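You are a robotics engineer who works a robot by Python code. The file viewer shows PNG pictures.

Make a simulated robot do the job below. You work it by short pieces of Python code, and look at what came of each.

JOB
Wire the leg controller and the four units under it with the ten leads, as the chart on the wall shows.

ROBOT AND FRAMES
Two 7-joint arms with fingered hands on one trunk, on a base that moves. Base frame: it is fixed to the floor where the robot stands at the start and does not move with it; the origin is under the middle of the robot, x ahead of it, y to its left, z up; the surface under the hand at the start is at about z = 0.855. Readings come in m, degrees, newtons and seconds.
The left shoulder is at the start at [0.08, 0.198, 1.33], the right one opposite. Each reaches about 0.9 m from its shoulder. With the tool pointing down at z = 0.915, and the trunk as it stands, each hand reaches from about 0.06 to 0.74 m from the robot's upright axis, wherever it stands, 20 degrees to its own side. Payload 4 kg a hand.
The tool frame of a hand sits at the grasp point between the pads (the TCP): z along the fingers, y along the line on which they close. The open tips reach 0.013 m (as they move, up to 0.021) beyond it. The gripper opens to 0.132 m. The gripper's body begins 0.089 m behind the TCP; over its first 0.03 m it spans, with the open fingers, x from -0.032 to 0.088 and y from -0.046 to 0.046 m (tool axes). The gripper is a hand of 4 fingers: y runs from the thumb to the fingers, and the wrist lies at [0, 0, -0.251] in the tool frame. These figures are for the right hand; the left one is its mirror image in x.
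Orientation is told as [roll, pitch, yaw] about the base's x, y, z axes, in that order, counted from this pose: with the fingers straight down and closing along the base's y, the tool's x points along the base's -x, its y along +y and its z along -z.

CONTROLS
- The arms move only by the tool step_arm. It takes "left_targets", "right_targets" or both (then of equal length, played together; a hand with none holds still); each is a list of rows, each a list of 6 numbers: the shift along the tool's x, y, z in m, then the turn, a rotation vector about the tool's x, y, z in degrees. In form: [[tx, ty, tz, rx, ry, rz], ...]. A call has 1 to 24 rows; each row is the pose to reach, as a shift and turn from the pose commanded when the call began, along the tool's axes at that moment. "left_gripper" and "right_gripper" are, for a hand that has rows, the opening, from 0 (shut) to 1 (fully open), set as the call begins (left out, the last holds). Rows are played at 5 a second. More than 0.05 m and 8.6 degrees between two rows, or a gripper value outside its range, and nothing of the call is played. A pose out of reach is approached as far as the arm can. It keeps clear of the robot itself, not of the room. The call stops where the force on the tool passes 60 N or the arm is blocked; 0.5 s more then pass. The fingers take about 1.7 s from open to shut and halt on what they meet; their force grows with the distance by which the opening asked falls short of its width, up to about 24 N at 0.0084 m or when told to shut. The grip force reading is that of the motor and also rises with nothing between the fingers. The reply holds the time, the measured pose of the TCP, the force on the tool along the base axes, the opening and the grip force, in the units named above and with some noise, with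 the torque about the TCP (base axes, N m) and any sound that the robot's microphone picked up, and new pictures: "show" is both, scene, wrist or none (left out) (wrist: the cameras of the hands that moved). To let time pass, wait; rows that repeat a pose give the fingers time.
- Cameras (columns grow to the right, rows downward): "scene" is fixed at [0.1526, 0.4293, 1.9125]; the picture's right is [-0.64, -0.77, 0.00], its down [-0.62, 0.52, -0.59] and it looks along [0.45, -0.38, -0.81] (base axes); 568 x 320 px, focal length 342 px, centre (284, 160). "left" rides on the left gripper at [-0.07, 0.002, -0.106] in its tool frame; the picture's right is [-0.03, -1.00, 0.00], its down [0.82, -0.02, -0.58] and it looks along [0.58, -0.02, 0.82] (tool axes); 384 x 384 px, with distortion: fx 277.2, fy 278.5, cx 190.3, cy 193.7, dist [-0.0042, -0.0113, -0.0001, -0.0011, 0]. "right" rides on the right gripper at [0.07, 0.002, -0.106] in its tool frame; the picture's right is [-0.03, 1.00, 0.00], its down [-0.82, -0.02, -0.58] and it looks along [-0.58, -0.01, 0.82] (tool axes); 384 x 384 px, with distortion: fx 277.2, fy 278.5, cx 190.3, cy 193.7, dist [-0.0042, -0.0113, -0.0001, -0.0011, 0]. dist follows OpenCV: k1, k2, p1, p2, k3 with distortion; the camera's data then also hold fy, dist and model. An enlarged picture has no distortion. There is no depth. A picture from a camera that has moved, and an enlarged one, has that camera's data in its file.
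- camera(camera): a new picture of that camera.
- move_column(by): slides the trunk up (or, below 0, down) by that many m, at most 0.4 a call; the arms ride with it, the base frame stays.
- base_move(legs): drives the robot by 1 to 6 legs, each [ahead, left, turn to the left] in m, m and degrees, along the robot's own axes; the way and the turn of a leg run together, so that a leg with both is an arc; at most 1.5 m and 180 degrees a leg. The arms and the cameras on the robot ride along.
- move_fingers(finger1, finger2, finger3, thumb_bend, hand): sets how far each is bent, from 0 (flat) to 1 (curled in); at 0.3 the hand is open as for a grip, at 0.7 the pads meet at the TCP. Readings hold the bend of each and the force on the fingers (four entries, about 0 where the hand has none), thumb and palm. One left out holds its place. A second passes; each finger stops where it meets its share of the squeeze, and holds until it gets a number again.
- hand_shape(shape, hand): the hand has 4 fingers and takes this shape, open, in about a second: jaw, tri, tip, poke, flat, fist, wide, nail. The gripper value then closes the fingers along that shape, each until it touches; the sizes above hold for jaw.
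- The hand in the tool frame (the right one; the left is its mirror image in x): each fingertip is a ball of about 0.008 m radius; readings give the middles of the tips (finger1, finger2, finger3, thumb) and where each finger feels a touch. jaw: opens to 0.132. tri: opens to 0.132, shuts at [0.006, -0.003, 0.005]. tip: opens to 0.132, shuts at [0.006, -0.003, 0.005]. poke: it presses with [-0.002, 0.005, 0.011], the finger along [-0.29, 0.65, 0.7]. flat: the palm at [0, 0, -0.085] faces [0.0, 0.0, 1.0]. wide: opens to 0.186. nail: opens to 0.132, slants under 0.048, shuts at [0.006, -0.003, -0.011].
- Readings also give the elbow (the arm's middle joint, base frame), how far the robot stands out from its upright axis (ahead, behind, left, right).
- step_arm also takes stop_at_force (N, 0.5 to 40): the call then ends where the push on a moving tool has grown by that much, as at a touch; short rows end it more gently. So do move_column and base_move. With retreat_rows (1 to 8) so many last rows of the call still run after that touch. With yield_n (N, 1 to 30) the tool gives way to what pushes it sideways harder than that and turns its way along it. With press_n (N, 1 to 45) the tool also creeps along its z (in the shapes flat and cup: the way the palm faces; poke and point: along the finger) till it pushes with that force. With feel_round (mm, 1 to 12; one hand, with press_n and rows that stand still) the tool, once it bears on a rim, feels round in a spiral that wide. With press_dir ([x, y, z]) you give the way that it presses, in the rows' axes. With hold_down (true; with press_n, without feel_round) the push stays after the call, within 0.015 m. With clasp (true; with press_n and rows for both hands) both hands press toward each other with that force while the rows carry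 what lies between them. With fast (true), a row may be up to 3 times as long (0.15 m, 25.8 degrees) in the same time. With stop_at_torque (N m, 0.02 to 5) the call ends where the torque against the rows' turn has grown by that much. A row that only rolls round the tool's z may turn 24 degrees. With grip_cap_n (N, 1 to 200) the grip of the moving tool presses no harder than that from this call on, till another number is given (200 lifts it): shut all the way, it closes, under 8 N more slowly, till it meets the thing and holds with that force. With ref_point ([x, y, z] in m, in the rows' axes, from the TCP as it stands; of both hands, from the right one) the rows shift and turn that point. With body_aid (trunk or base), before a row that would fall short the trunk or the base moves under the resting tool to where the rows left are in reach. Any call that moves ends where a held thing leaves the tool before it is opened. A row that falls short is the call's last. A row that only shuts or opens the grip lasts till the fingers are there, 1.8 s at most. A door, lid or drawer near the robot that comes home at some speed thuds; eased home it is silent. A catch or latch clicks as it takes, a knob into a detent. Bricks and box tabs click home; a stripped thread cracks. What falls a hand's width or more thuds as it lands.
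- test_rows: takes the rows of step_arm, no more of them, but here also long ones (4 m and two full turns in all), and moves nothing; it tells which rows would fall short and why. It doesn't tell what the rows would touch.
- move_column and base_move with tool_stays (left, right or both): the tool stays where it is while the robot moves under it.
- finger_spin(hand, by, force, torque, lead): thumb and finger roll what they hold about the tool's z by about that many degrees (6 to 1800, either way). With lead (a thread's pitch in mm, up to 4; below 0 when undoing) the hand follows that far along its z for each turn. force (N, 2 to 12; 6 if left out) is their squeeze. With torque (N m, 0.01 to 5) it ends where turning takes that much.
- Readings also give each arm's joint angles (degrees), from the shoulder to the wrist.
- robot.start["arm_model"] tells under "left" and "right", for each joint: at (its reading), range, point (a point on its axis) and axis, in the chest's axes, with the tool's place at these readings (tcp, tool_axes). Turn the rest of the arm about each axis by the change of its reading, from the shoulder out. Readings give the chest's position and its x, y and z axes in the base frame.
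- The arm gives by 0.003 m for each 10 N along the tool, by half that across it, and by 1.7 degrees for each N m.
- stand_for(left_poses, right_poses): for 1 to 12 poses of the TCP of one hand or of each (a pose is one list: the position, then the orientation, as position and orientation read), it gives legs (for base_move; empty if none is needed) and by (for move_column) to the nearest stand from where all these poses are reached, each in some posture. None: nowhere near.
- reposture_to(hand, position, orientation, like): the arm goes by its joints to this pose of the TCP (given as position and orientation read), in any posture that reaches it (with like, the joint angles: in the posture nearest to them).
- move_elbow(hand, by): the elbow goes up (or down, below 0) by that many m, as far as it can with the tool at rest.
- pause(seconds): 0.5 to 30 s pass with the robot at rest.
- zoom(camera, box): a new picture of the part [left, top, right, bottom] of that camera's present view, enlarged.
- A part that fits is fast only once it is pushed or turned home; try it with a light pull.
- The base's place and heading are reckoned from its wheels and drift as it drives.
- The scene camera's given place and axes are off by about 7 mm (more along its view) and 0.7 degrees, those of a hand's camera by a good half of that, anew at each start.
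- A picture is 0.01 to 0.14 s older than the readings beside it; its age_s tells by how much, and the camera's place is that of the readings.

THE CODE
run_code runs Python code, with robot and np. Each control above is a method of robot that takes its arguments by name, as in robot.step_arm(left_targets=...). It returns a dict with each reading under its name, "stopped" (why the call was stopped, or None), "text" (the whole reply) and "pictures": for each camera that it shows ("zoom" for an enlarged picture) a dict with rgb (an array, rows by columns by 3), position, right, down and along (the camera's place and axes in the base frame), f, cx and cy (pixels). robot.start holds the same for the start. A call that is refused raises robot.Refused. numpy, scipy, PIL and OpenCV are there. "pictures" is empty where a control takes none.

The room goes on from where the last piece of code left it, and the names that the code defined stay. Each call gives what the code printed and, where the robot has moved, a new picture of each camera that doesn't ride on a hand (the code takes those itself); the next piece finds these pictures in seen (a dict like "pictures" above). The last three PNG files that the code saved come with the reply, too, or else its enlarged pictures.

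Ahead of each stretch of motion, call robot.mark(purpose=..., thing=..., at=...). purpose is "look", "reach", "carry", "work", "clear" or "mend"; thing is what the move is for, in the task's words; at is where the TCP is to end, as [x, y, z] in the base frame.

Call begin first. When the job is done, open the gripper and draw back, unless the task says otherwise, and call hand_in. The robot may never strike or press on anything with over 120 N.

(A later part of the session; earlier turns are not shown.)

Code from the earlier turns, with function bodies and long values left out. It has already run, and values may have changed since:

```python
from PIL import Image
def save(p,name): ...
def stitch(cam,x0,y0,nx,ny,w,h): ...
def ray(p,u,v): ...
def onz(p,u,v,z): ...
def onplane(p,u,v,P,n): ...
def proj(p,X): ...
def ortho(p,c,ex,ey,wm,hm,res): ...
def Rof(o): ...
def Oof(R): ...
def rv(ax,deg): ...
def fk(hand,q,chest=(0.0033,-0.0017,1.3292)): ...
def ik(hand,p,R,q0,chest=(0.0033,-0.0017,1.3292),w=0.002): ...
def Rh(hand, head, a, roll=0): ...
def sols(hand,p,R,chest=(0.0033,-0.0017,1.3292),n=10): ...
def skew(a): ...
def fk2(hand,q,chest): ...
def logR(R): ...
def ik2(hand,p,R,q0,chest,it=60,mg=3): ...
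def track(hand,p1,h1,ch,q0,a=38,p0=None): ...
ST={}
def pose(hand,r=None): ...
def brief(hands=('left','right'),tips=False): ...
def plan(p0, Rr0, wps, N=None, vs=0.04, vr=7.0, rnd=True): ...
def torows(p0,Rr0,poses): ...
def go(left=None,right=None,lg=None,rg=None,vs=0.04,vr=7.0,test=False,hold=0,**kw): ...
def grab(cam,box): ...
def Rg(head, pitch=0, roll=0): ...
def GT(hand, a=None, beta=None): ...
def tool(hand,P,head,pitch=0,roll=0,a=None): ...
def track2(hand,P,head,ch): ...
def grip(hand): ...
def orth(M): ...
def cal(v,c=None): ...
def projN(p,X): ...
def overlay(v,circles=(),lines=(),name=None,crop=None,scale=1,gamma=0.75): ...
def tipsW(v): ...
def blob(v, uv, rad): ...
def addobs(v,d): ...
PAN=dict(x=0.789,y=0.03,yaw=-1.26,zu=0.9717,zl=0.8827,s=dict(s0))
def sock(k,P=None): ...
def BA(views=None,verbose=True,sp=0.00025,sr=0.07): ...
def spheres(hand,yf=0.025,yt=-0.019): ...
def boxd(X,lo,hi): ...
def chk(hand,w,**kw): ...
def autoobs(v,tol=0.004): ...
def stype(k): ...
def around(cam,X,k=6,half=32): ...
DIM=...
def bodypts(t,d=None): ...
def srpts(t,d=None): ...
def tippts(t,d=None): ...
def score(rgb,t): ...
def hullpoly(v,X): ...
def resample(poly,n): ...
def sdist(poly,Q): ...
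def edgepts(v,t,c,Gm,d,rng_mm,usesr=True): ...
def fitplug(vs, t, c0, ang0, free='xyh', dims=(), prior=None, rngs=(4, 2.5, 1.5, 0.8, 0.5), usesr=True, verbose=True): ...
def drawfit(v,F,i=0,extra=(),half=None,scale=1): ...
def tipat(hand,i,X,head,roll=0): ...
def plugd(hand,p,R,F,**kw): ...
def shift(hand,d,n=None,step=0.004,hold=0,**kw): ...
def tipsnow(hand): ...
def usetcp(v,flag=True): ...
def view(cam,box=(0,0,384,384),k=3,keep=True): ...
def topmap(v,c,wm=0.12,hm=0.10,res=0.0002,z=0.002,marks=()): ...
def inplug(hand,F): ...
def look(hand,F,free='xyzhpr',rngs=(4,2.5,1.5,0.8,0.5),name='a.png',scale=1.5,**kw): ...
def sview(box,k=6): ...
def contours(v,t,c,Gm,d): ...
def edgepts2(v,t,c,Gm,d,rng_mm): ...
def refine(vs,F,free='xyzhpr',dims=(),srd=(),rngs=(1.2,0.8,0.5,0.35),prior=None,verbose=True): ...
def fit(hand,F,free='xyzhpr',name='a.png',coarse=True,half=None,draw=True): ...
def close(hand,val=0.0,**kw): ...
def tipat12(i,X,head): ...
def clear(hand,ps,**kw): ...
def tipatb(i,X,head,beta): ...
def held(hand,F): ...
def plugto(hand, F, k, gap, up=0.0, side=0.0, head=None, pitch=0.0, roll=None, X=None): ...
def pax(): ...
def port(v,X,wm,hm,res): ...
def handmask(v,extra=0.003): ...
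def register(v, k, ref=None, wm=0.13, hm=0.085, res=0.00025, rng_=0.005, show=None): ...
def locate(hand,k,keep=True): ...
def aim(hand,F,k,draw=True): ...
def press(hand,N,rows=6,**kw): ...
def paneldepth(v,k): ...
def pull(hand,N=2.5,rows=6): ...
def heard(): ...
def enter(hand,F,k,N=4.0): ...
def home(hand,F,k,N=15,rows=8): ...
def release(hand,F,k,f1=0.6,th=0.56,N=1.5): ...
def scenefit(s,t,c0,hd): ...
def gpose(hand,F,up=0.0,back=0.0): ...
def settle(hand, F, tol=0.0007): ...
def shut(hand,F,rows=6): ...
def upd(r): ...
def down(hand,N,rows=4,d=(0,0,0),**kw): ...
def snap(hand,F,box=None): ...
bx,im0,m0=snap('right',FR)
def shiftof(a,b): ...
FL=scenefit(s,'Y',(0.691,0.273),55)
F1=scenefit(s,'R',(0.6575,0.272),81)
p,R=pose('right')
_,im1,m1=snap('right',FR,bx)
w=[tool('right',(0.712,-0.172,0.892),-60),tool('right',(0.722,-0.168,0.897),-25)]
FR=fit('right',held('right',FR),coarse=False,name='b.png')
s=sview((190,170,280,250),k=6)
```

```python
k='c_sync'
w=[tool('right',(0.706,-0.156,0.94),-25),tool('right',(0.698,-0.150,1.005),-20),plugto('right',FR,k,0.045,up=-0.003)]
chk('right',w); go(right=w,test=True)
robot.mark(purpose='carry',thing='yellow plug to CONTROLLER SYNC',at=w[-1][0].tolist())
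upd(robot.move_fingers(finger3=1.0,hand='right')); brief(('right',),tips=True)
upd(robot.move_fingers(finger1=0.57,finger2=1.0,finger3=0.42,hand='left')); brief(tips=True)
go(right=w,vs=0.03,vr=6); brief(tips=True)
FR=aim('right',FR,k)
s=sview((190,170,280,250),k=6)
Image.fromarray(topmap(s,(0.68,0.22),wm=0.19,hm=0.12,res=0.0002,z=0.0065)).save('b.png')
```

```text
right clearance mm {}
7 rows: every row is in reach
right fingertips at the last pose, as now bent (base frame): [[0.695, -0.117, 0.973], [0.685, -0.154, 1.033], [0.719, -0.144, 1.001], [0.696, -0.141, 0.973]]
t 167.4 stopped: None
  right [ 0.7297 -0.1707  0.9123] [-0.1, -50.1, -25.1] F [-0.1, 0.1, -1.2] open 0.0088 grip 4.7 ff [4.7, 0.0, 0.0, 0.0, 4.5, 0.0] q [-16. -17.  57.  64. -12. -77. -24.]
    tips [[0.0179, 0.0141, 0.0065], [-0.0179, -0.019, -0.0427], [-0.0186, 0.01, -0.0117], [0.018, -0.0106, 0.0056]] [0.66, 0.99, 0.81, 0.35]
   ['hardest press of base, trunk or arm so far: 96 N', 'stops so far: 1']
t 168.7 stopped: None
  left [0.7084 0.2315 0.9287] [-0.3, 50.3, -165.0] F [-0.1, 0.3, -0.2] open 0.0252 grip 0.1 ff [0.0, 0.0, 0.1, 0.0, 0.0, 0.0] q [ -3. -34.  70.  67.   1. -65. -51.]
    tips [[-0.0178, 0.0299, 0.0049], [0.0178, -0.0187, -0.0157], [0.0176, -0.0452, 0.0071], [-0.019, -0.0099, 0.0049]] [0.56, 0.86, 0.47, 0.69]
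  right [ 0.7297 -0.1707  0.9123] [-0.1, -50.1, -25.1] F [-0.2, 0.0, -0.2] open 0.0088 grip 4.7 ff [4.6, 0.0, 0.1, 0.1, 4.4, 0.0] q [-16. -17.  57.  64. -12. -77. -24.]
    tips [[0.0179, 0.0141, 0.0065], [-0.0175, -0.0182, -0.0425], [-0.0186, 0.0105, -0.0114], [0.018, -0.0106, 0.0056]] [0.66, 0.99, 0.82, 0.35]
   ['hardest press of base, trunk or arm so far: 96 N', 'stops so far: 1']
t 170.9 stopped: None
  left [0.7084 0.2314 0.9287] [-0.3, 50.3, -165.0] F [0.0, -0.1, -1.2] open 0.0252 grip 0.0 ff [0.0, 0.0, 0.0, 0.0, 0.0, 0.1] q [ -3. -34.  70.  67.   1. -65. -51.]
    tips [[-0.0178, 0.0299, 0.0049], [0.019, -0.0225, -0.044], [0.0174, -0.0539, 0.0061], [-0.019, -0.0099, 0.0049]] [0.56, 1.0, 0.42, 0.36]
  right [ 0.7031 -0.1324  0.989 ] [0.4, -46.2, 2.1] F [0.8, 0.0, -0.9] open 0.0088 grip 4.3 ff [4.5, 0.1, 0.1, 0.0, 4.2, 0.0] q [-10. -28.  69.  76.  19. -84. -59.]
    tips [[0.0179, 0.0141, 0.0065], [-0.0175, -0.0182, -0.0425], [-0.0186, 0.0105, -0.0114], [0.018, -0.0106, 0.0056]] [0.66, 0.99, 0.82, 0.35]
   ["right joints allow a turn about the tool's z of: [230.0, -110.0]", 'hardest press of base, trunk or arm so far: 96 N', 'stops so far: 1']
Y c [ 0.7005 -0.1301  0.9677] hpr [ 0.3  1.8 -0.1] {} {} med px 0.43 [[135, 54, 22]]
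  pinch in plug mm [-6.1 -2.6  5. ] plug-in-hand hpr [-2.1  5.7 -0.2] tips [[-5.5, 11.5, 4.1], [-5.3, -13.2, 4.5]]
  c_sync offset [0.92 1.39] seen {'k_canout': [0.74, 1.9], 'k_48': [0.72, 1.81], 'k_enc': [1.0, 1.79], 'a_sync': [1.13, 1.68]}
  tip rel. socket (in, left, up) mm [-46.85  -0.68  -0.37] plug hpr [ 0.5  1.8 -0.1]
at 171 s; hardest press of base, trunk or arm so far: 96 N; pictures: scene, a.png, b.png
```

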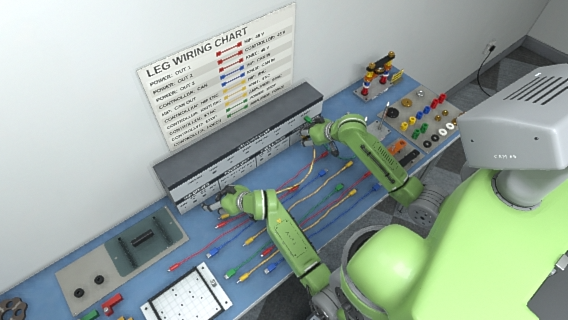

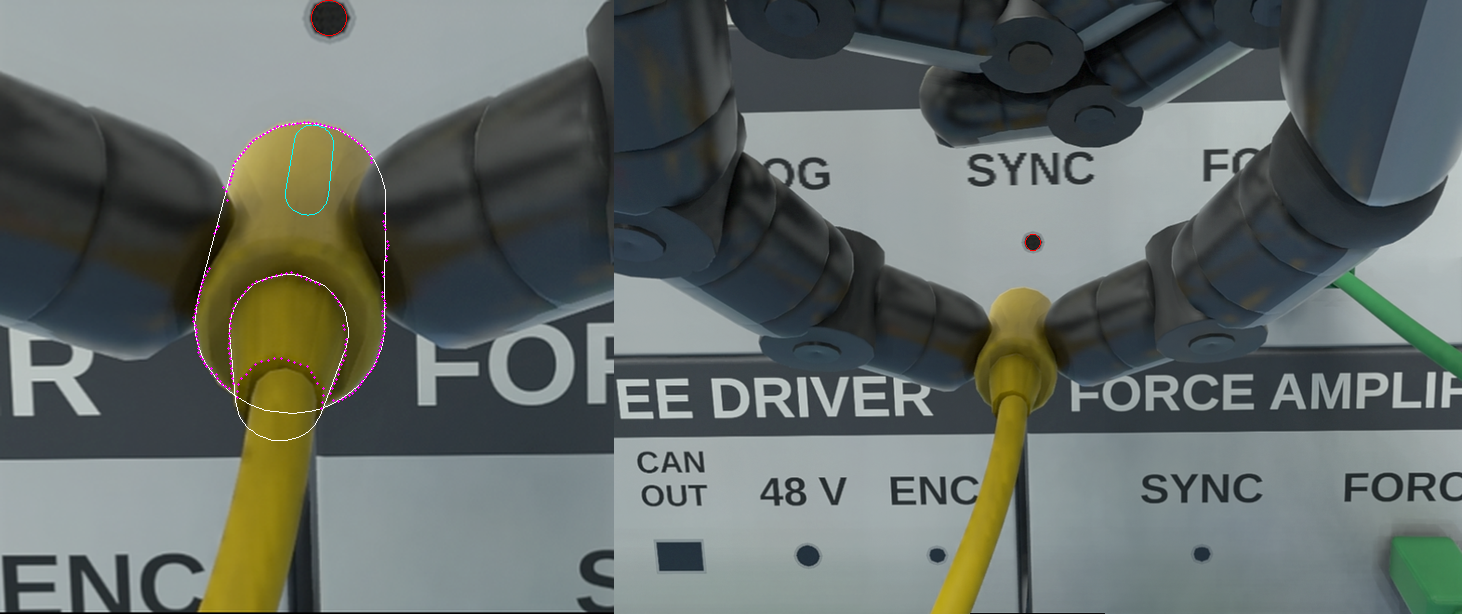

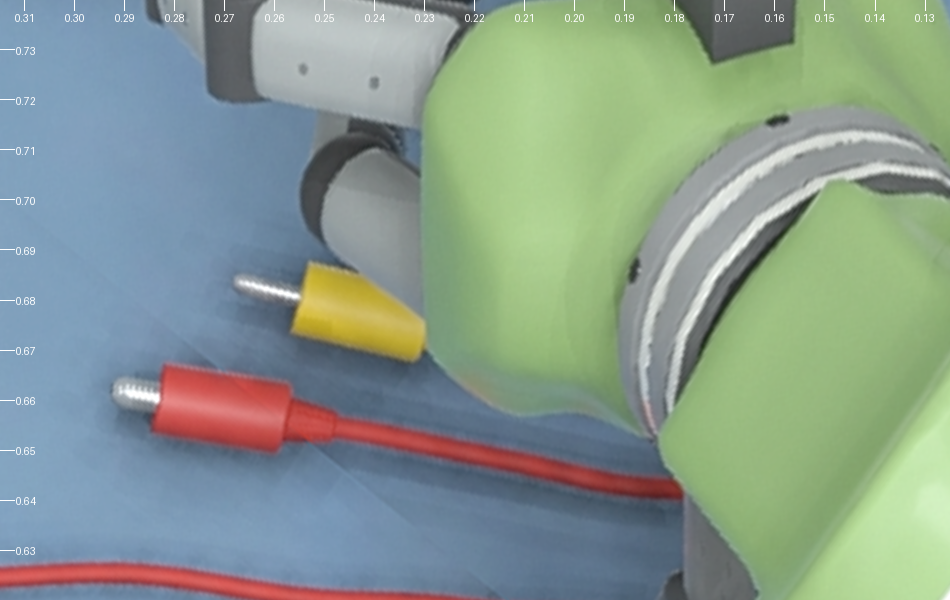

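```python
robot.mark(purpose='carry',thing='yellow plug to CONTROLLER SYNC',at=plugto('right',FR,k,0.004,X=FR['X'])[0].tolist())
upd(robot.move_fingers(finger3=1.0,hand='right')); brief(('right',),tips=True)
go(right=[plugto('right',FR,k,0.02,X=FR['X'],pitch=1.0),plugto('right',FR,k,0.004,X=FR['X'],pitch=1.0)],vs=0.015,hold=2); brief(('right',),tips=True)
FR=aim('right',FR,k)
print('tips to panel mm',((PAN['x']-tipsnow('right')[:,0])*1000).round(1))
```

```text
t 171.7 stopped: None
  right [ 0.7031 -0.1326  0.9891] [0.4, -46.2, 2.1] F [-0.1, -0.8, -0.7] open 0.0088 grip 4.1 ff [4.4, 0.1, 0.0, 0.0, 4.2, 0.0] q [-10. -28.  69.  76.  19. -85. -59.]
    tips [[0.0179, 0.0141, 0.0065], [-0.0181, -0.0192, -0.0439], [-0.0187, 0.0112, -0.0158], [0.018, -0.0106, 0.0056]] [0.66, 0.99, 0.84, 0.35]
   ['hardest press of base, trunk or arm so far: 96 N', 'stops so far: 1']
t 172.8 stopped: None
  right [ 0.7474 -0.1307  0.9901] [0.3, -45.5, 1.6] F [-0.4, -0.2, -0.8] open 0.0088 grip 4.9 ff [4.4, 0.0, 0.0, 0.1, 4.2, 0.0] q [ -9. -17.  67.  66.  19. -84. -59.]
    tips [[0.0179, 0.0141, 0.0065], [-0.0181, -0.0192, -0.0439], [-0.0187, 0.0112, -0.0158], [0.018, -0.0106, 0.0056]] [0.66, 0.99, 0.84, 0.35]
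   ["right joints allow a turn about the tool's z of: [230.0, -110.0]", 'hardest press of base, trunk or arm so far: 96 N', 'stops so far: 1']
Y c [ 0.7456 -0.1283  0.9686] hpr [-0.4  1.9 -0.2] {} {} med px 0.37 [[138, 50, 20]]
  pinch in plug mm [-7.  -2.7  5.3] plug-in-hand hpr [-2.2  6.4 -0.2] tips [[-6.5, 11.4, 4.4], [-6.2, -13.3, 4.8]]
  c_sync offset [-0.32  0.46] matched to earlier view 0.80 | scene [-0.42  0.61] 0.89 {}
  tip rel. socket (in, left, up) mm [-1.79 -0.31 -0.33] plug hpr [-0.2  1.9 -0.2]
tips to panel mm [35.9 45.6 26.1 35.9]
at 173 s; hardest press of base, trunk or arm so far: 96 N; pictures: scene, a.png
```

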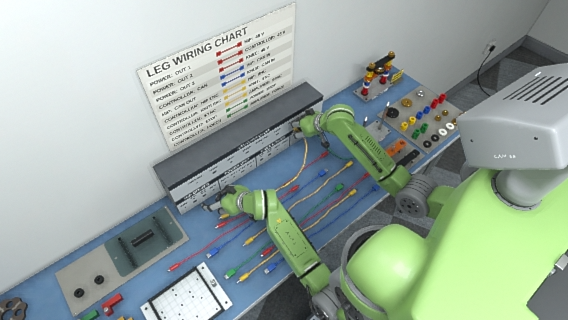

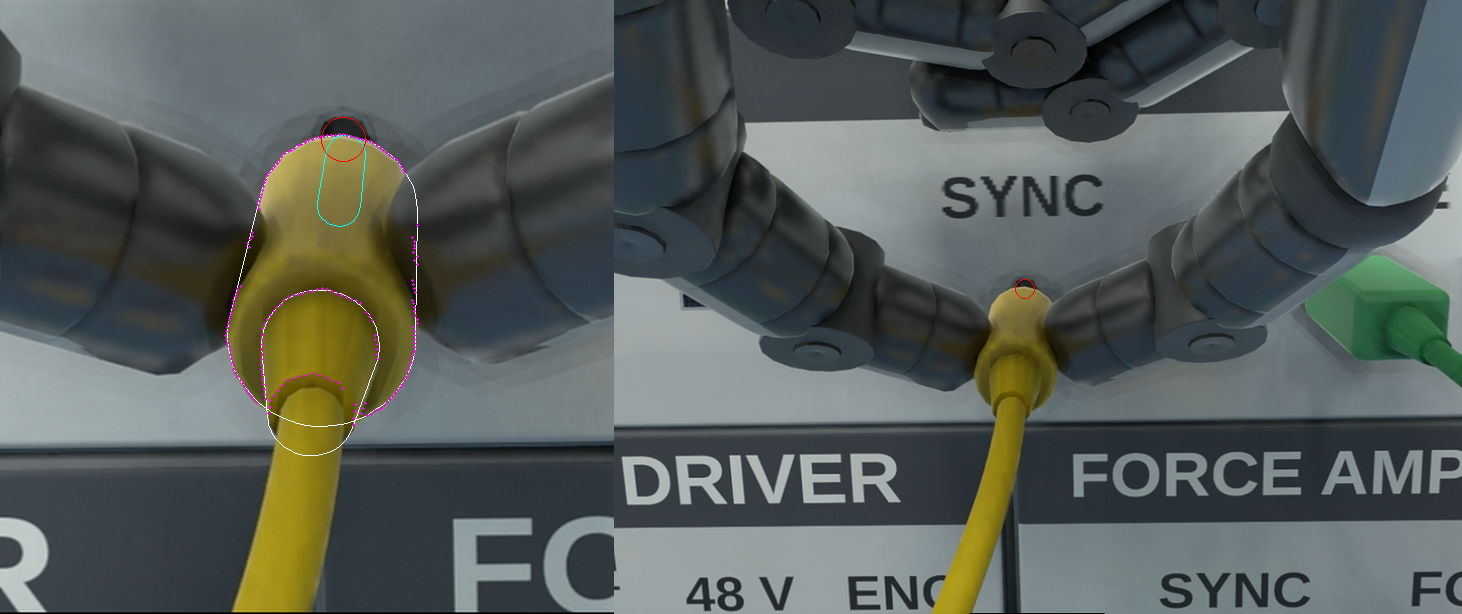

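```python
FR=enter('right',FR,k,N=3.0); brief(('right',),tips=True)
print('tips to panel mm',((PAN['x']-tipsnow('right')[:,0])*1000).round(1))
```

```text
enter: moved [ 7.4 -0.3  1.2] F [0.7, 0.1, 0.1] [] stopped in row 7 ( of 10
Y c [ 0.7529 -0.1286  0.9698] hpr [-1.4  3.5 -0.2] {} {} med px 0.34 [[133, 51, 20]]
  pinch in plug mm [-6.7 -2.8  5.5] plug-in-hand hpr [-3.3  8.  -0.1] tips [[-6.4, 11.3, 4.6], [-5.7, -13.4, 5.0]]
  c_sync offset [ 0.62 -0.77] matched to earlier view 0.76 | scene [ 0.51 -0.62] 0.90 {}
  tip rel. socket (in, left, up) mm [ 5.43 -0.11  0.39] plug hpr [-1.2  3.5 -0.2]
t 174.8 stopped: stopped in row 7 (right hand): the force on the tool changed by as much as was asked; the commanded pose now lies on the row's line, as far along as the tool got
  right [ 0.7548 -0.131   0.9913] [0.3, -45.5, 1.7] F [0.7, 0.1, 0.1] open 0.0087 grip 4.7 ff [4.5, 0.0, 0.1, 0.0, 4.3, 0.1] q [ -9. -15.  66.  65.  19. -84. -59.]
    tips [[0.0179, 0.0141, 0.0065], [-0.0184, -0.019, -0.0457], [-0.0187, 0.0112, -0.0158], [0.018, -0.0106, 0.0056]] [0.66, 1.0, 0.84, 0.35]
   ["right joints allow a turn about the tool's z of: [230.0, -110.0]", 'hardest press of base, trunk or arm so far: 96 N', 'stops so far: 1', "stopped in row 7 (right hand): the force on the tool changed by as much as was asked; the commanded pose now lies on the row's line, as far along as the tool got"]
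tips to panel mm [28.6 39.2 18.7 28.4]
at 175 s; hardest press of base, trunk or arm so far: 96 N; pictures: scene, a.png
```

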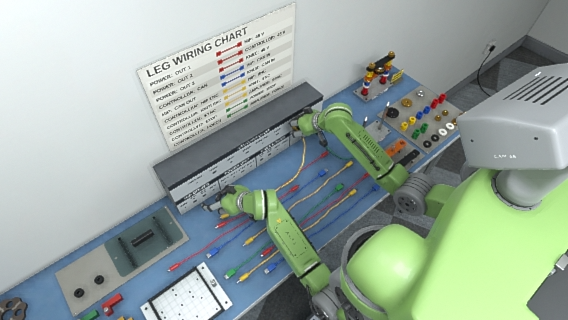

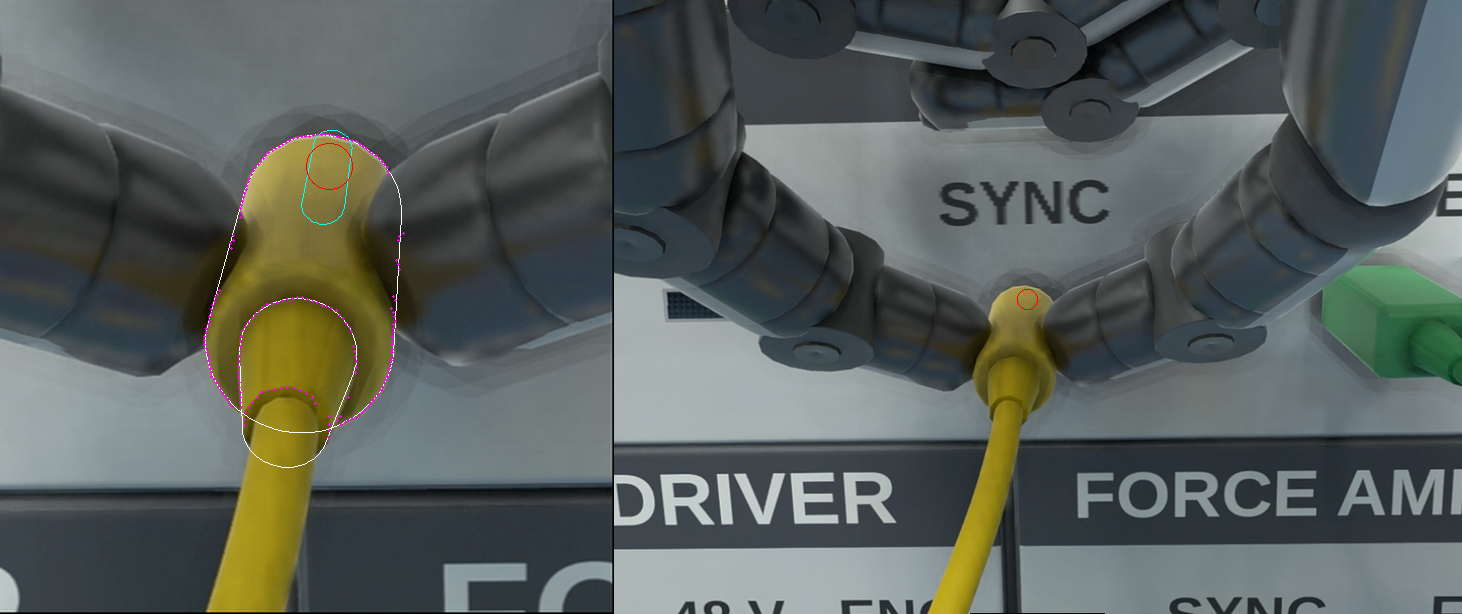

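```python
def push(hand,F,k,N,rows=6,dz=0.0,dy=0.0,dpitch=0.0,**kw):
    p,R=pose(hand); P,hd,pt,rl=grip(hand); Gn=Rg(PAN['yaw']); q=tool(hand,P+Gn@[0,dy,dz],hd,pt+dpitch,rl); q0=tool(hand,P,hd,pt,rl)
    row=torows(*q0,[q])[0]; d=R.T@(Gn@[1,0,0])
    upd(robot.step_arm(**{hand+'_targets':[row]*rows},press_n=N,press_dir=[float(a) for a in d],**kw)); h=heard()
    print('push: moved',((grip(hand)[0]-P)*1000).round(1),'F',ST[hand+'_contact_force'],'mean',ST.get(hand+'_mean force'),'ff',ST[hand+'_finger forces'],h,ST['stopped'],ST.get(hand+'_touch'))
    F=aim(hand,F,k); F['snap']=bool(h); print('tips to panel mm',((PAN['x']-tipsnow(hand)[:,0])*1000).round(1)); return F
robot.mark(purpose='work',thing='yellow plug into CONTROLLER SYNC',at=(pose('right')[0]+[0.009,0,0.001]).tolist())
FR=push('right',FR,k,8,rows=5,dz=0.0013,dpitch=2.0); brief(('right',),tips=True)
```

```text
push: moved [4.2 1.1 1.4] F [-2.8, 0.9, 0.1] mean [-3.75, -0.1, 0.0] ff [3.4, 0.1, 0.0, 0.0, 3.5, 0.0] [] None [[0.0214, 0.0088, 0.0074], None, None, [0.0197, -0.0028, 0.0083]]
Y c [ 0.7555 -0.1274  0.9704] hpr [ 0.4 -7.2 -0.1] {} {} med px 0.54 [[102, 28, 13]]
  pinch in plug mm [-6.2 -2.7  5.2] plug-in-hand hpr [-1.5 -4.2 -0.2] tips [[-6.4, 10.6, 4.6], [-6.4, -11.0, 5.9]]
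  c_sync offset [-0.59 -0.4 ] matched to earlier view 0.69 | scene [-0.68 -0.23] 0.91 {'c_log': [-0.48, -0.35]}
  tip rel. socket (in, left, up) mm [ 7.93  0.73 -3.75] plug hpr [ 0.7 -7.2 -0.1]
tips to panel mm [25.4 36.6 15.6 25. ]
t 176.2 stopped: None
  right [ 0.7586 -0.1299  0.9929] [0.3, -47.0, 1.7] F [-2.8, 0.9, 0.1] open 0.0064 grip 3.4 ff [3.4, 0.1, 0.0, 0.0, 3.5, 0.0] q [ -9. -15.  65.  65.  18. -81. -60.]
    tips [[0.0184, 0.0133, 0.0055], [-0.0184, -0.019, -0.0457], [-0.0187, 0.0112, -0.0158], [0.0177, -0.0083, 0.0043]] [0.67, 1.0, 0.84, 0.36]
   ["right joints allow a turn about the tool's z of: [230.0, -110.0]", 'hardest press of base, trunk or arm so far: 96 N', 'stops so far: 1']
at 176 s; hardest press of base, trunk or arm so far: 96 N; pictures: scene, a.png
```

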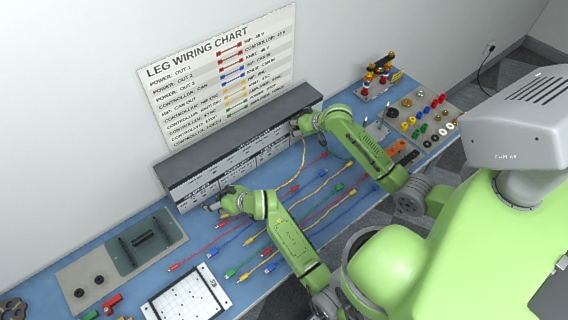

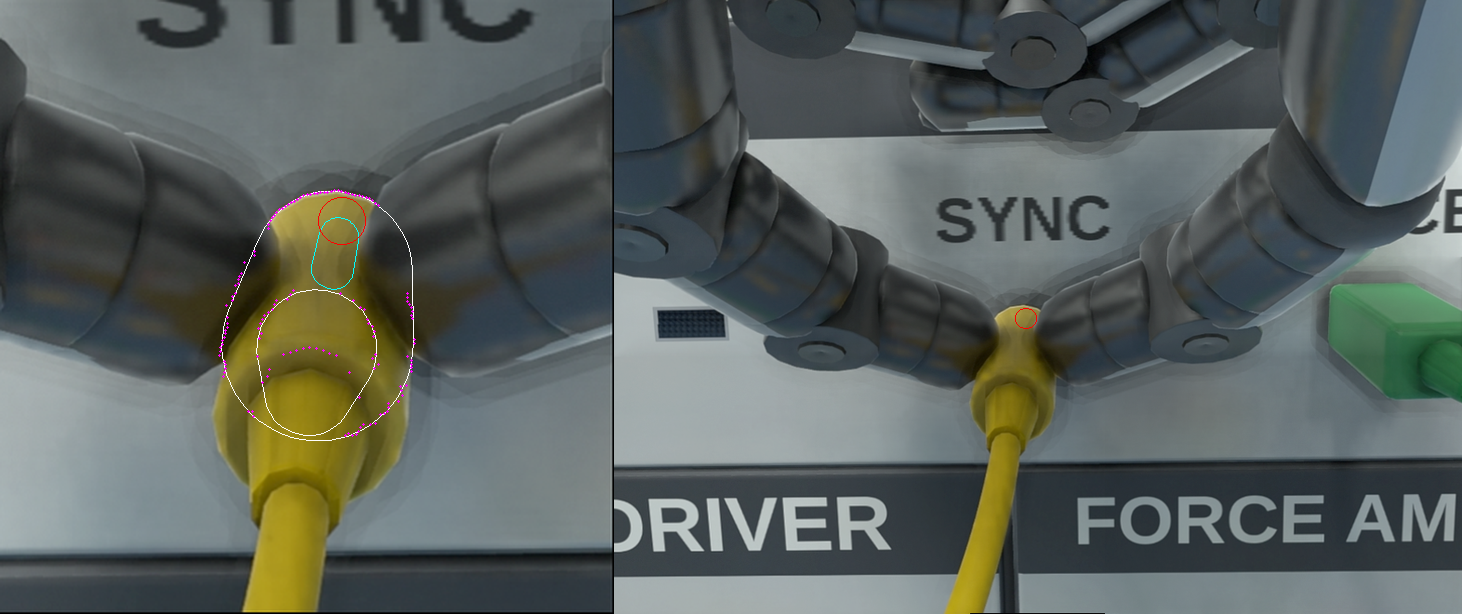

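```python
F0=dict(FR); F0['c']=FR['c']+[-0.003,0,-0.003]; F0['ang']=np.array([0,5.,0])
v=around('right',F0['c'],k=5,half=38)
Fa=fitplug([v],'Y',F0['c'],F0['ang'],free='xyzhp',rngs=(3,2,1.2,0.8))
Fa=refine([v],Fa,rngs=(1.0,0.7,0.5,0.35)); Fa['v']=v
Image.fromarray(drawfit(v,Fa,0,extra=[(t,0.008,'red') for t in tipsW(v)[[0,3]]]+[(FR['X'],0.002,'red')],scale=2)).save('a.png')
tip=Fa['c']+Fa['G']@[0.027,0,0]; print('tip rel',((tip-FR['X'])*1000).round(2),'tips',inplug('right',Fa).tolist())
s=sview((280,100,340,150),k=6); overlay(s,name='b.png',scale=1.5)
```

```text
Y c [ 0.7546 -0.1272  0.9681] head/pitch/roll [-1.5  6.3  0. ] {} med px 0.28 [83]
Y c [ 0.753  -0.1274  0.9689] hpr [-1.5  5.1  0. ] {} {} med px 0.52 [[128, 60, 21]]
tip rel [ 5.52 -0.16  0.56] tips [[-3.0, 10.5, 7.2], [-2.0, -11.1, 8.3]]
at 176 s; hardest press of base, trunk or arm so far: 96 N; pictures: a.png, b.png
```

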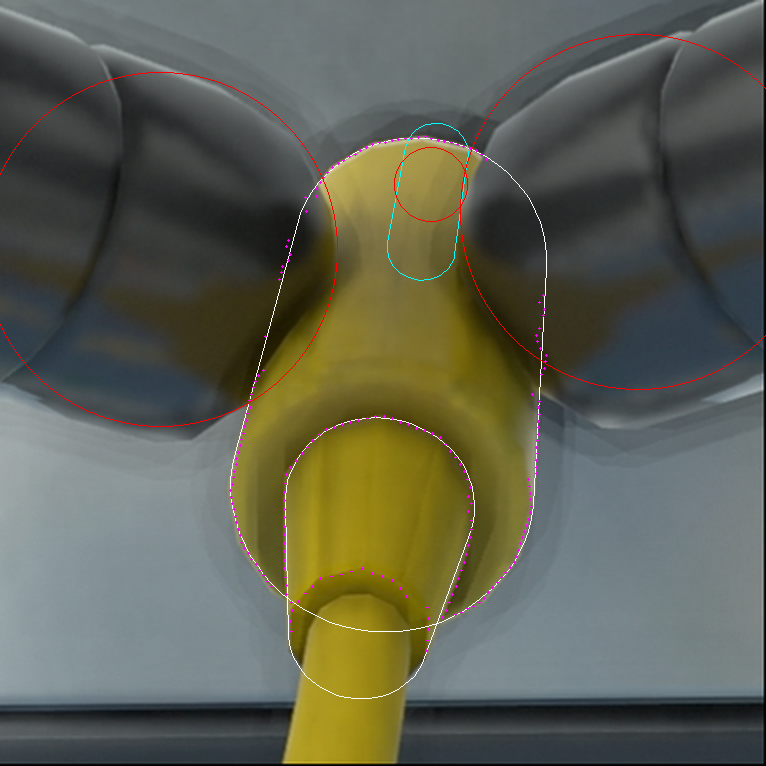

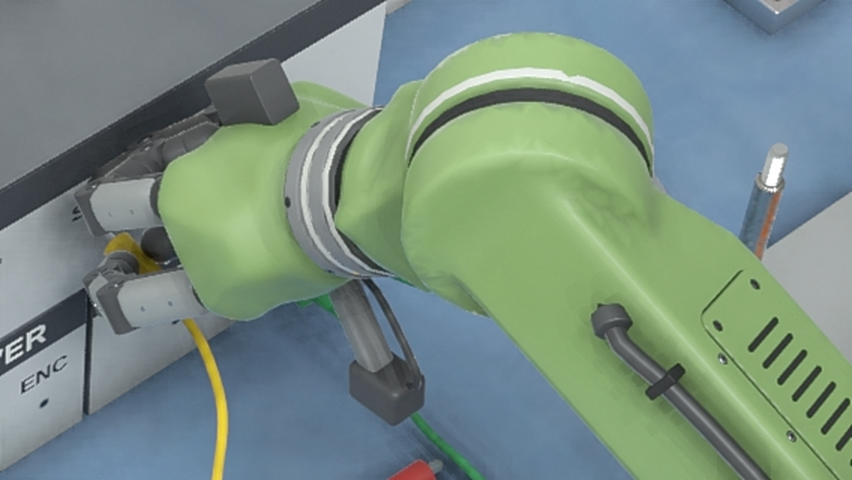

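```python
X=FR['X']
def refit(hand,F,k=None,name='a.png',rngs=(3,2,1.2,0.8)):
    v=around(hand,F['c']+Rg(*F['ang'])@[-0.008,0,0],k=4,half=48)
    Fa=fitplug([v],F['t'],F['c'],F['ang'],free='xyzhp',rngs=rngs,verbose=False)
    Fa=refine([v],Fa,rngs=(1.0,0.7,0.5,0.35)); Fa['v']=v
    P,hd,pt,rl=grip(hand); Gh=Rg(hd,pt,rl); Fa['rel']=(Gh.T@(Fa['c']-P),Gh.T@Fa['G'])
    if name: Image.fromarray(drawfit(v,Fa,0,extra=[(t,0.0075,'red') for t in tipsW(v)[[0,3]]],scale=2)).save(name)
    print('  tips in plug',inplug(hand,Fa).tolist())
    if 'X' in F:
        Fa['X']=F['X']; d=DIM[F['t']]; Fa['e']=(Fa['c']+Fa['G']@[d['L']/2+d['tl'],0,0]-F['X'])@Rg(PAN['yaw']); print('  tip rel',(Fa['e']*1000).round(2))
    return Fa
Fa['X']=X
robot.mark(purpose='mend',thing='yellow plug in CONTROLLER SYNC, fingers behind its shoulder',at=(pose('right')[0]+[-0.019,0,-0.009]).tolist())
upd(robot.move_fingers(finger1=0.62,hand='right')); brief(('right',),tips=True); print(ST.get('right_touch'))
FR=refit('right',Fa)
```

```text
t 177.1 stopped: None
  right [ 0.7591 -0.13    0.993 ] [0.4, -47.2, 1.6] F [0.4, -0.7, 1.1] open 0.0158 grip 0.9 ff [0.0, 0.1, 0.1, 0.0, 0.9, 0.0] q [ -9. -15.  65.  65.  18. -81. -60.]
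    tips [[0.0182, 0.0224, 0.0049], [-0.0184, -0.019, -0.0457], [-0.0173, 0.0104, -0.0165], [0.0183, -0.0092, 0.0057]] [0.62, 1.0, 0.84, 0.35]
   ['hardest press of base, trunk or arm so far: 96 N', 'stops so far: 1']
[None, None, None, [0.0199, -0.0025, 0.0079]]
Y c [ 0.753  -0.1269  0.9687] hpr [-2.6  5.8  0. ] {} {} med px 0.28 [[143, 54, 19]]
  tips in plug [[-3.5, 18.9, 8.1], [-0.6, -12.6, 7.1]]
  tip rel [ 5.51 -0.12  0.7 ]
at 177 s; hardest press of base, trunk or arm so far: 96 N; pictures: scene, a.png
```

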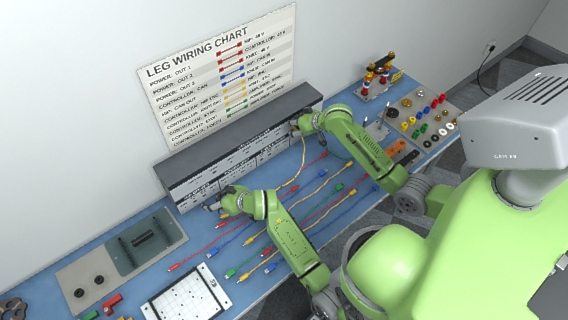

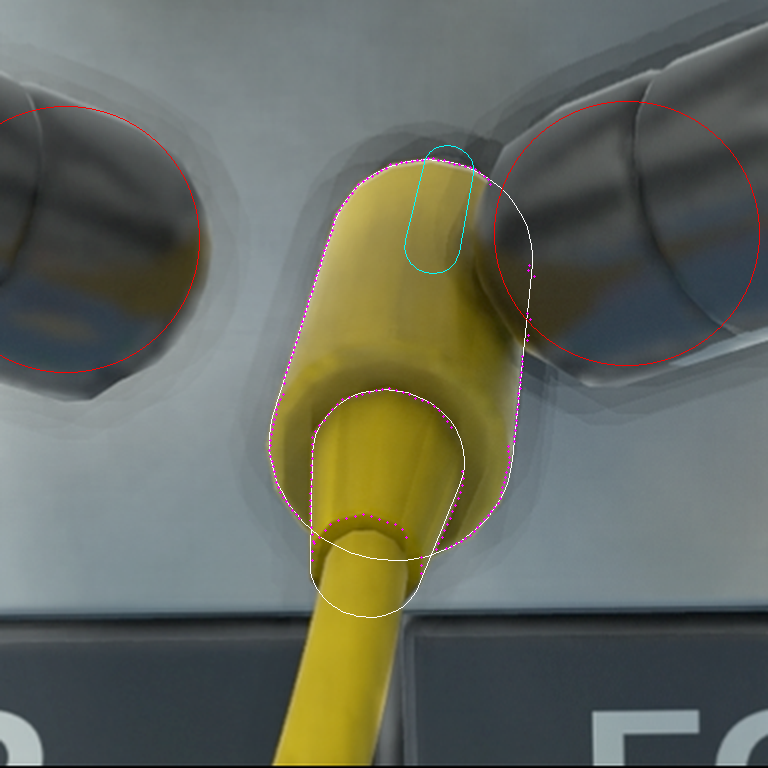

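```python
SGN={'right':1,'left':-1}   # side of finger1: +1 = to the hand's left
def thumbto(hand,T,head=0.0,pitch=0.0,roll=0.0):
    R=Rg(head,pitch,roll)@GT(hand); return np.array(T)-R@np.array(ST[hand+'_fingertips'][3]),R
T0=tipsnow('right')[3]; P,hd,pt,rl=grip('right'); print(T0,hd,pt,rl,FR['X'])
Q=FR['c']+FR['G']@[-0.0208,0,0]; print('neck',Q)
T2=np.array([Q[0],FR['X'][1]-0.0108,Q[2]+0.0003])
w=[thumbto('right',T0+[-0.001,-0.0012,0.001],hd,pt),thumbto('right',[T2[0]+0.002,T0[1]-0.0005,T0[2]],0.5,-1),thumbto('right',T2,0,0)]
print([x[0] for x in w])
go(right=w,vs=0.005,vr=2,hold=1); brief(('right',),tips=True)
FR=refit('right',FR)
```

```text
[ 0.7512 -0.1394  0.9757] 1.9067828185707338 -2.799272404231224 0.27210001688528895 [ 0.7744 -0.1279  0.9707]
neck [ 0.7324 -0.1259  0.9666]
[array([ 0.7581, -0.1311,  0.994 ]), array([ 0.742 , -0.1306,  0.9932]), array([ 0.7398, -0.1295,  0.9846])]
t 178.8 stopped: None
  right [ 0.7398 -0.1292  0.9846] [-0.1, -50.0, -0.2] F [0.5, -0.3, 0.0] open 0.0149 grip 0.0 ff [0.0, 0.0, 0.1, 0.0, 0.1, 0.0] q [-11. -21.  64.  71.  12. -77. -58.]
    tips [[0.0179, 0.0214, 0.0048], [-0.0184, -0.019, -0.0457], [-0.0173, 0.0104, -0.0165], [0.0183, -0.0092, 0.0057]] [0.62, 1.0, 0.84, 0.35]
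   ["right joints allow a turn about the tool's z of: [230.0, -110.0]", 'hardest press of base, trunk or arm so far: 96 N', 'stops so far: 1']
Y c [ 0.753  -0.1266  0.9689] hpr [-2.4  4.6  0. ] {} {} med px 0.34 [[148, 51, 17]]
  tips in plug [[-21.7, 18.0, 0.6], [-20.3, -12.6, -0.3]]
  tip rel [5.54 0.23 0.36]
at 179 s; hardest press of base, trunk or arm so far: 96 N; pictures: scene, a.png
```

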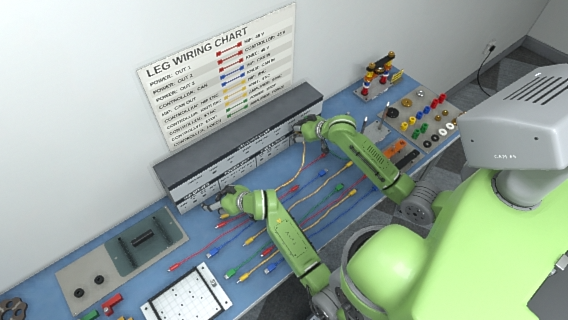

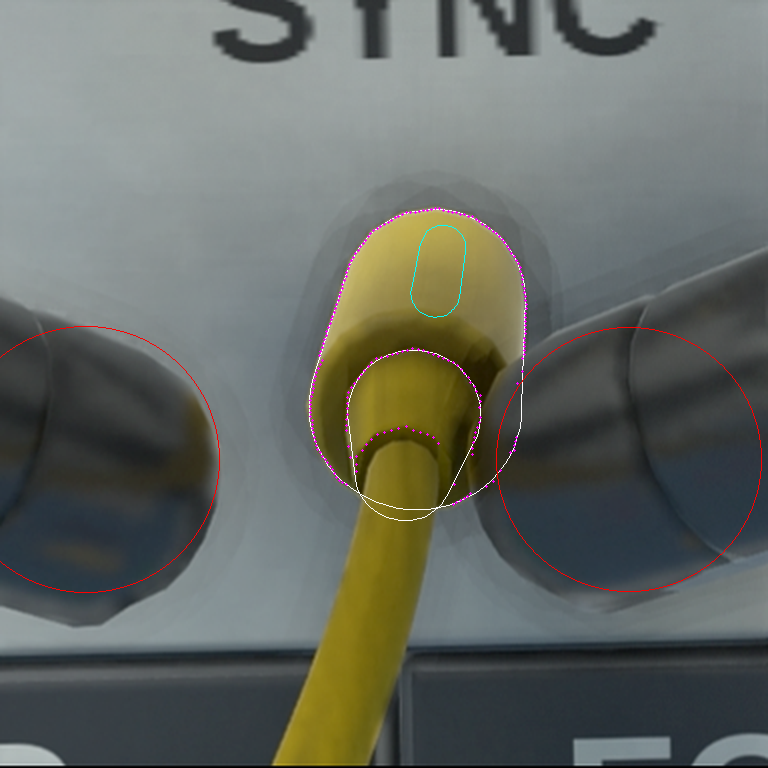

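```python
upd(robot.move_fingers(finger1=0.69,hand='right')); brief(('right',),tips=True); print(ST.get('right_touch'))
FR=refit('right',FR)
```

```text
t 180.0 stopped: None
  right [ 0.7396 -0.129   0.9845] [-0.2, -50.0, 0.0] F [-1.1, 0.1, -0.6] open 0.0041 grip 2.5 ff [2.8, 0.0, 0.1, 0.0, 2.2, 0.0] q [-11. -21.  64.  71.  12. -77. -58.]
    tips [[0.0178, 0.0096, 0.006], [-0.0184, -0.019, -0.0457], [-0.0173, 0.0104, -0.0165], [0.0187, -0.0094, 0.0064]] [0.69, 1.0, 0.84, 0.35]
   ['hardest press of base, trunk or arm so far: 96 N', 'stops so far: 1']
[[0.017, 0.0033, 0.0061], None, None, [0.0171, -0.0038, 0.0056]]
Y c [ 0.7612 -0.127   0.9639] hpr [-7.1 30.2  0. ] {} {} med px 0.57 [[95, 20, 0]]
  tips in plug [[-23.6, 4.0, 17.3], [-22.3, -14.9, 15.5]]
  tip rel [10.01 -1.95  6.76]
at 180 s; hardest press of base, trunk or arm so far: 96 N; pictures: scene, a.png
```

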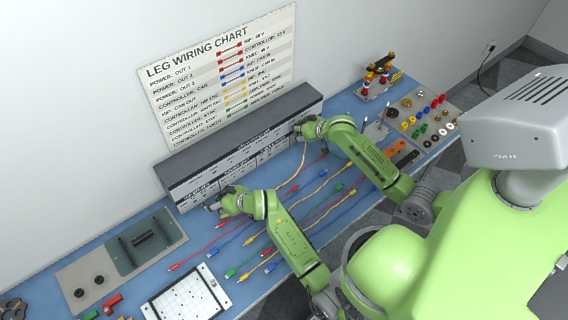

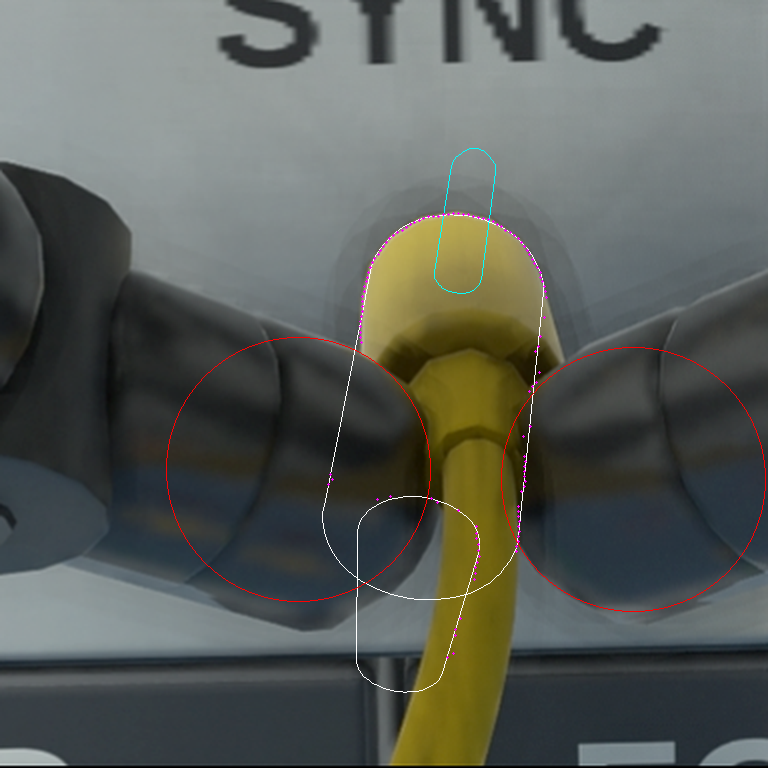

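```python
def push(hand,N,rows=6,dz=0.0,dy=0.0,dpitch=0.0,**kw):
    p,R=pose(hand); P,hd,pt,rl=grip(hand); Gn=Rg(PAN['yaw']); q=tool(hand,P+Gn@[0,dy,dz],hd,pt+dpitch,rl); q0=tool(hand,P,hd,pt,rl)
    row=torows(*q0,[q])[0]; d=R.T@(Gn@[1,0,0])
    upd(robot.step_arm(**{hand+'_targets':[row]*rows},press_n=N,press_dir=[float(a) for a in d],**kw)); h=heard()
    print('push: moved',((grip(hand)[0]-P)*1000).round(1),'F',ST[hand+'_contact_force'],'mean',ST.get(hand+'_mean force'),'ff',ST[hand+'_finger forces'],h,ST['stopped'],ST.get(hand+'_touch'))
    print('  tips to panel mm',((PAN['x']-tipsnow(hand)[:,0])*1000).round(1),ST[hand+'_fingertips']); return bool(h)
def peek(hand,name='a.png'):
    v=around(hand,tipsnow(hand)[[0,3]].mean(0)+[0.008,0,0],k=4,half=48); overlay(v,name=name,scale=2); return v
robot.mark(purpose='work',thing='yellow plug into CONTROLLER SYNC',at=(pose('right')[0]+[0.011,0.001,0.003]).tolist())
push('right',14,rows=7,dz=0.003,dy=0.0008); v=peek('right')
s=sview((280,100,340,150),k=6); overlay(s,name='b.png',scale=1.5)
```

```text
push: moved [11.7 -0.5  2.1] F [-1.8, 1.4, -1.1] mean [-4.47, -0.3, -0.39] ff [4.4, 0.0, 0.0, 0.1, 3.5, 0.0] [] None [[0.0173, 0.0055, 0.0047], None, None, [0.0163, -0.0052, 0.0045]]
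  tips to panel mm [30.3 46.9 25.1 31.2] [[0.0185, 0.0125, 0.0068], [-0.0184, -0.019, -0.0457], [-0.0173, 0.0104, -0.0165], [0.0187, -0.012, 0.006]]
at 182 s; hardest press of base, trunk or arm so far: 96 N; pictures: scene, a.png, b.png
```

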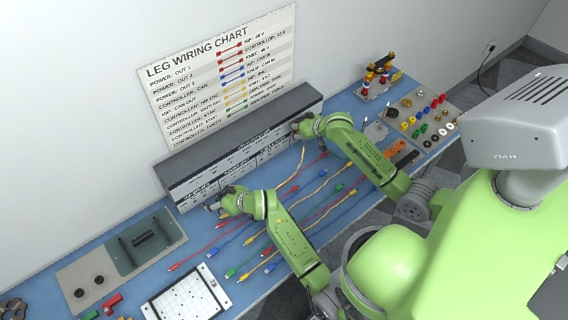

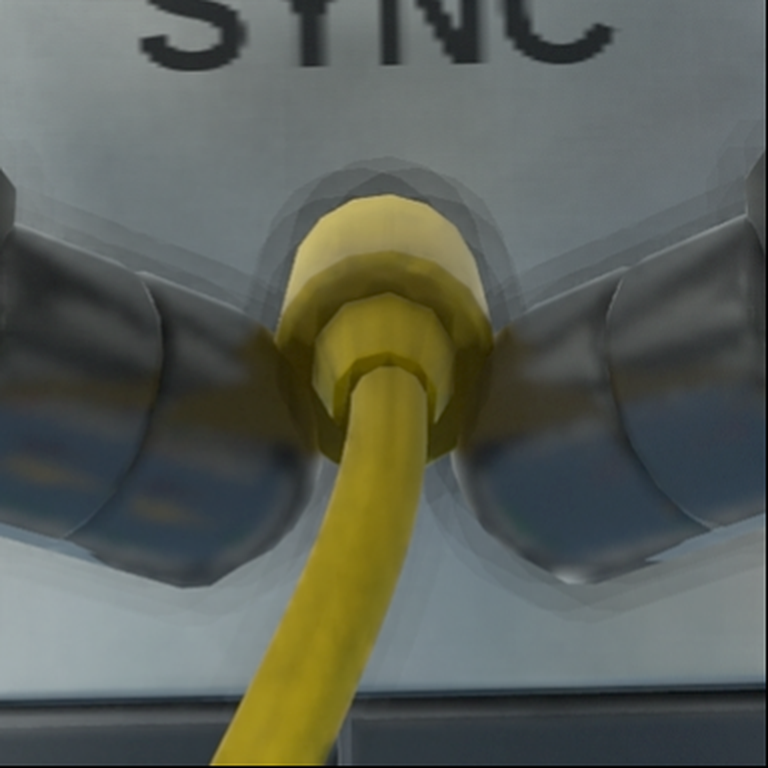

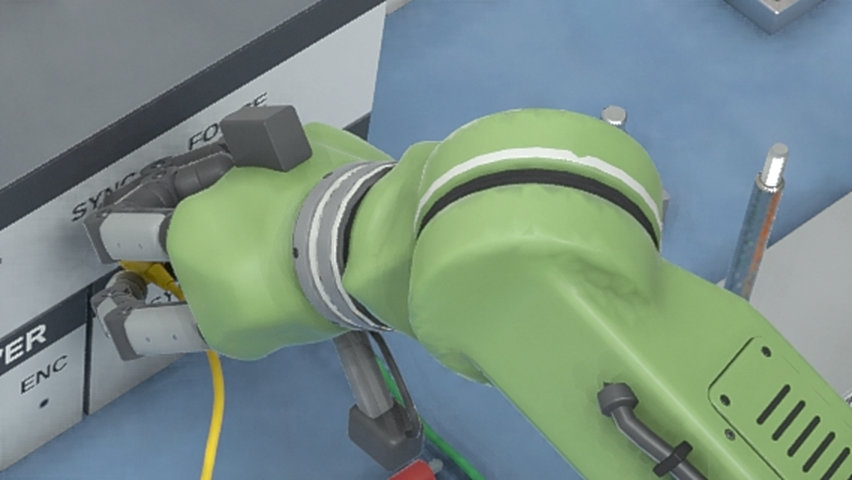

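```python
def infit(hand,t,X,depth=None,name='a.png',v=None,ang=(0,0)):
    # plug whose pin is in socket X: fit with the pin tied to the hole
    d=DIM[t]; depth=d['tl'] if depth is None else depth; c=X+Rg(PAN['yaw'])@[depth-d['tl']-d['L']/2,0,0]
    v=v or around(hand,c+[-0.008,0,0],k=4,half=48)
    F=dict(t=t,c=c,ang=np.array([ang[0],ang[1],0.]))
    F=refine([v],F,free='xyzhp',rngs=(1.5,1.0,0.7,0.5,0.35)); F['v']=v; F['X']=X
    F['e']=(F['c']+F['G']@[d['L']/2+d['tl'],0,0]-X)@Rg(PAN['yaw']); print('  tip rel',(F['e']*1000).round(2),'tips',inplug(hand,F).tolist())
    P,hd,pt,rl=grip(hand); Gh=Rg(hd,pt,rl); F['rel']=(Gh.T@(F['c']-P),Gh.T@F['G'])
    if name: Image.fromarray(drawfit(v,F,0,extra=[(t_,0.008,'red') for t_ in tipsW(v)[[0,3]]],scale=2)).save(name)
    return F
X,_=locate('right','c_sync')
for dp in(0.010,0.013,0.015): Fb=infit('right','Y',X,dp,v=v,ang=(0,-1))
print(ST['right_contact_force'])
```

```text
c_sync offset [ 0.54 -0.06] matched to earlier view 0.82 | scene [0.44 0.02] 0.85 {}
Y c [ 0.7588 -0.1291  0.9713] hpr [ 0.  -2.5  0. ] {} {} med px 0.38 [[167, 57, 21]]
  tip rel [11.39  0.01 -0.22] tips [[-14.0, 12.1, -3.9], [-14.8, -12.4, -3.5]]
Y c [ 0.7588 -0.1291  0.9713] hpr [ 0.  -2.5  0. ] {} {} med px 0.38 [[167, 57, 21]]
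  tip rel [11.39  0.01 -0.22] tips [[-14.0, 12.1, -3.9], [-14.8, -12.4, -3.5]]
Y c [ 0.7588 -0.1291  0.9713] hpr [ 0.  -2.5  0. ] {} {} med px 0.38 [[167, 57, 21]]
  tip rel [11.39  0.01 -0.22] tips [[-14.0, 12.1, -3.9], [-14.9, -12.4, -3.5]]
[-1.8, 1.4, -1.1]
at 182 s; hardest press of base, trunk or arm so far: 96 N; pictures: a.png
```

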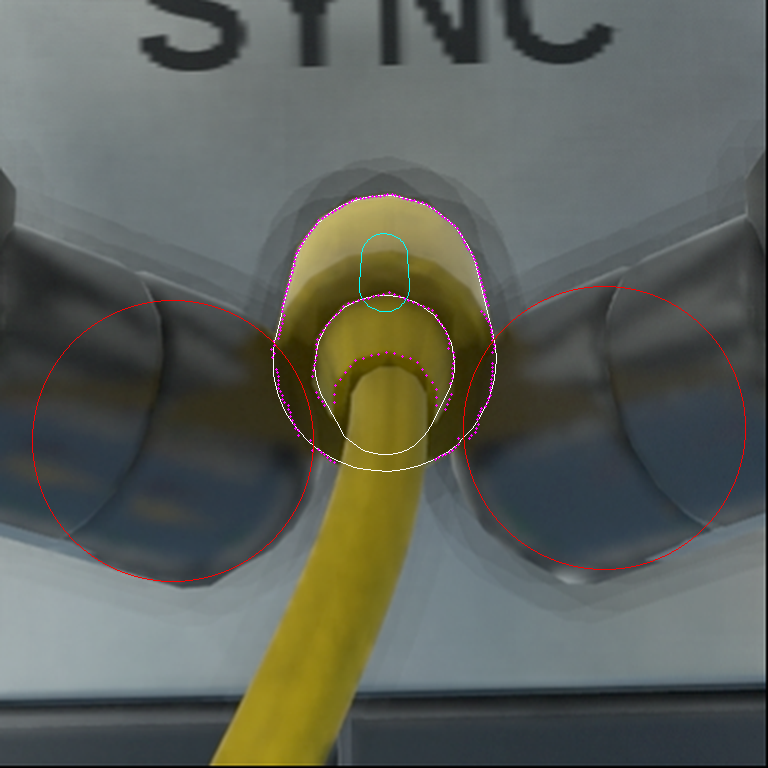

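```python
robot.mark(purpose='mend',thing='yellow plug in CONTROLLER SYNC, firmer pinch on its neck',at=(pose('right')[0]+[-0.005,0.001,0.003]).tolist())
shift('right',[-0.0052,0.001,0.003],n=2,hold=1,grip_cap_n=200); brief(('right',),tips=True)
upd(robot.move_fingers(finger1=0.74,hand='right')); brief(('right',),tips=True); print(ST.get('right_touch'))
X,_=locate('right','c_sync'); print('tips rel axis',((tipsnow('right')[[0,3]]-X)*1000).round(1).tolist())
v=peek('right')
```

```text
t 183.2 stopped: None
  right [ 0.7452 -0.1269  0.9899] [-0.1, -50.2, -0.1] F [0.1, 2.3, -2.0] open 0.0051 grip 3.7 ff [4.4, 0.0, 0.0, 0.0, 2.8, 0.0] q [-11. -20.  65.  70.  13. -77. -57.]
    tips [[0.0183, 0.0075, 0.0045], [-0.0184, -0.019, -0.0457], [-0.0173, 0.0104, -0.0165], [0.0184, -0.0131, 0.0074]] [0.71, 1.0, 0.84, 0.35]
   ["right joints allow a turn about the tool's z of: [230.0, -110.0]", 'hardest press of base, trunk or arm so far: 96 N', 'stops so far: 1']
t 184.1 stopped: None
  right [ 0.7457 -0.1268  0.9896] [-0.1, -50.0, -0.2] F [-1.9, 2.2, -3.7] open 0.0048 grip 5.1 ff [6.4, 0.0, 0.0, 0.1, 4.6, 0.0] q [-11. -20.  65.  70.  13. -77. -57.]
    tips [[0.0186, 0.0065, 0.0044], [-0.0184, -0.019, -0.0457], [-0.0173, 0.0104, -0.0165], [0.0184, -0.0131, 0.0074]] [0.71, 1.0, 0.84, 0.35]
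   ['hardest press of base, trunk or arm so far: 96 N', 'stops so far: 1']
[[0.0174, 0.0018, 0.0048], None, None, [0.0152, -0.0075, 0.0086]]
  c_sync offset [-0.86 -0.5 ] matched to earlier view 0.80 | scene [-0.96 -0.36] 0.89 {}
tips rel axis [[-37.2, 7.4, 1.7], [-34.9, -12.2, -0.1]]
at 184 s; hardest press of base, trunk or arm so far: 96 N; pictures: scene, a.png
```

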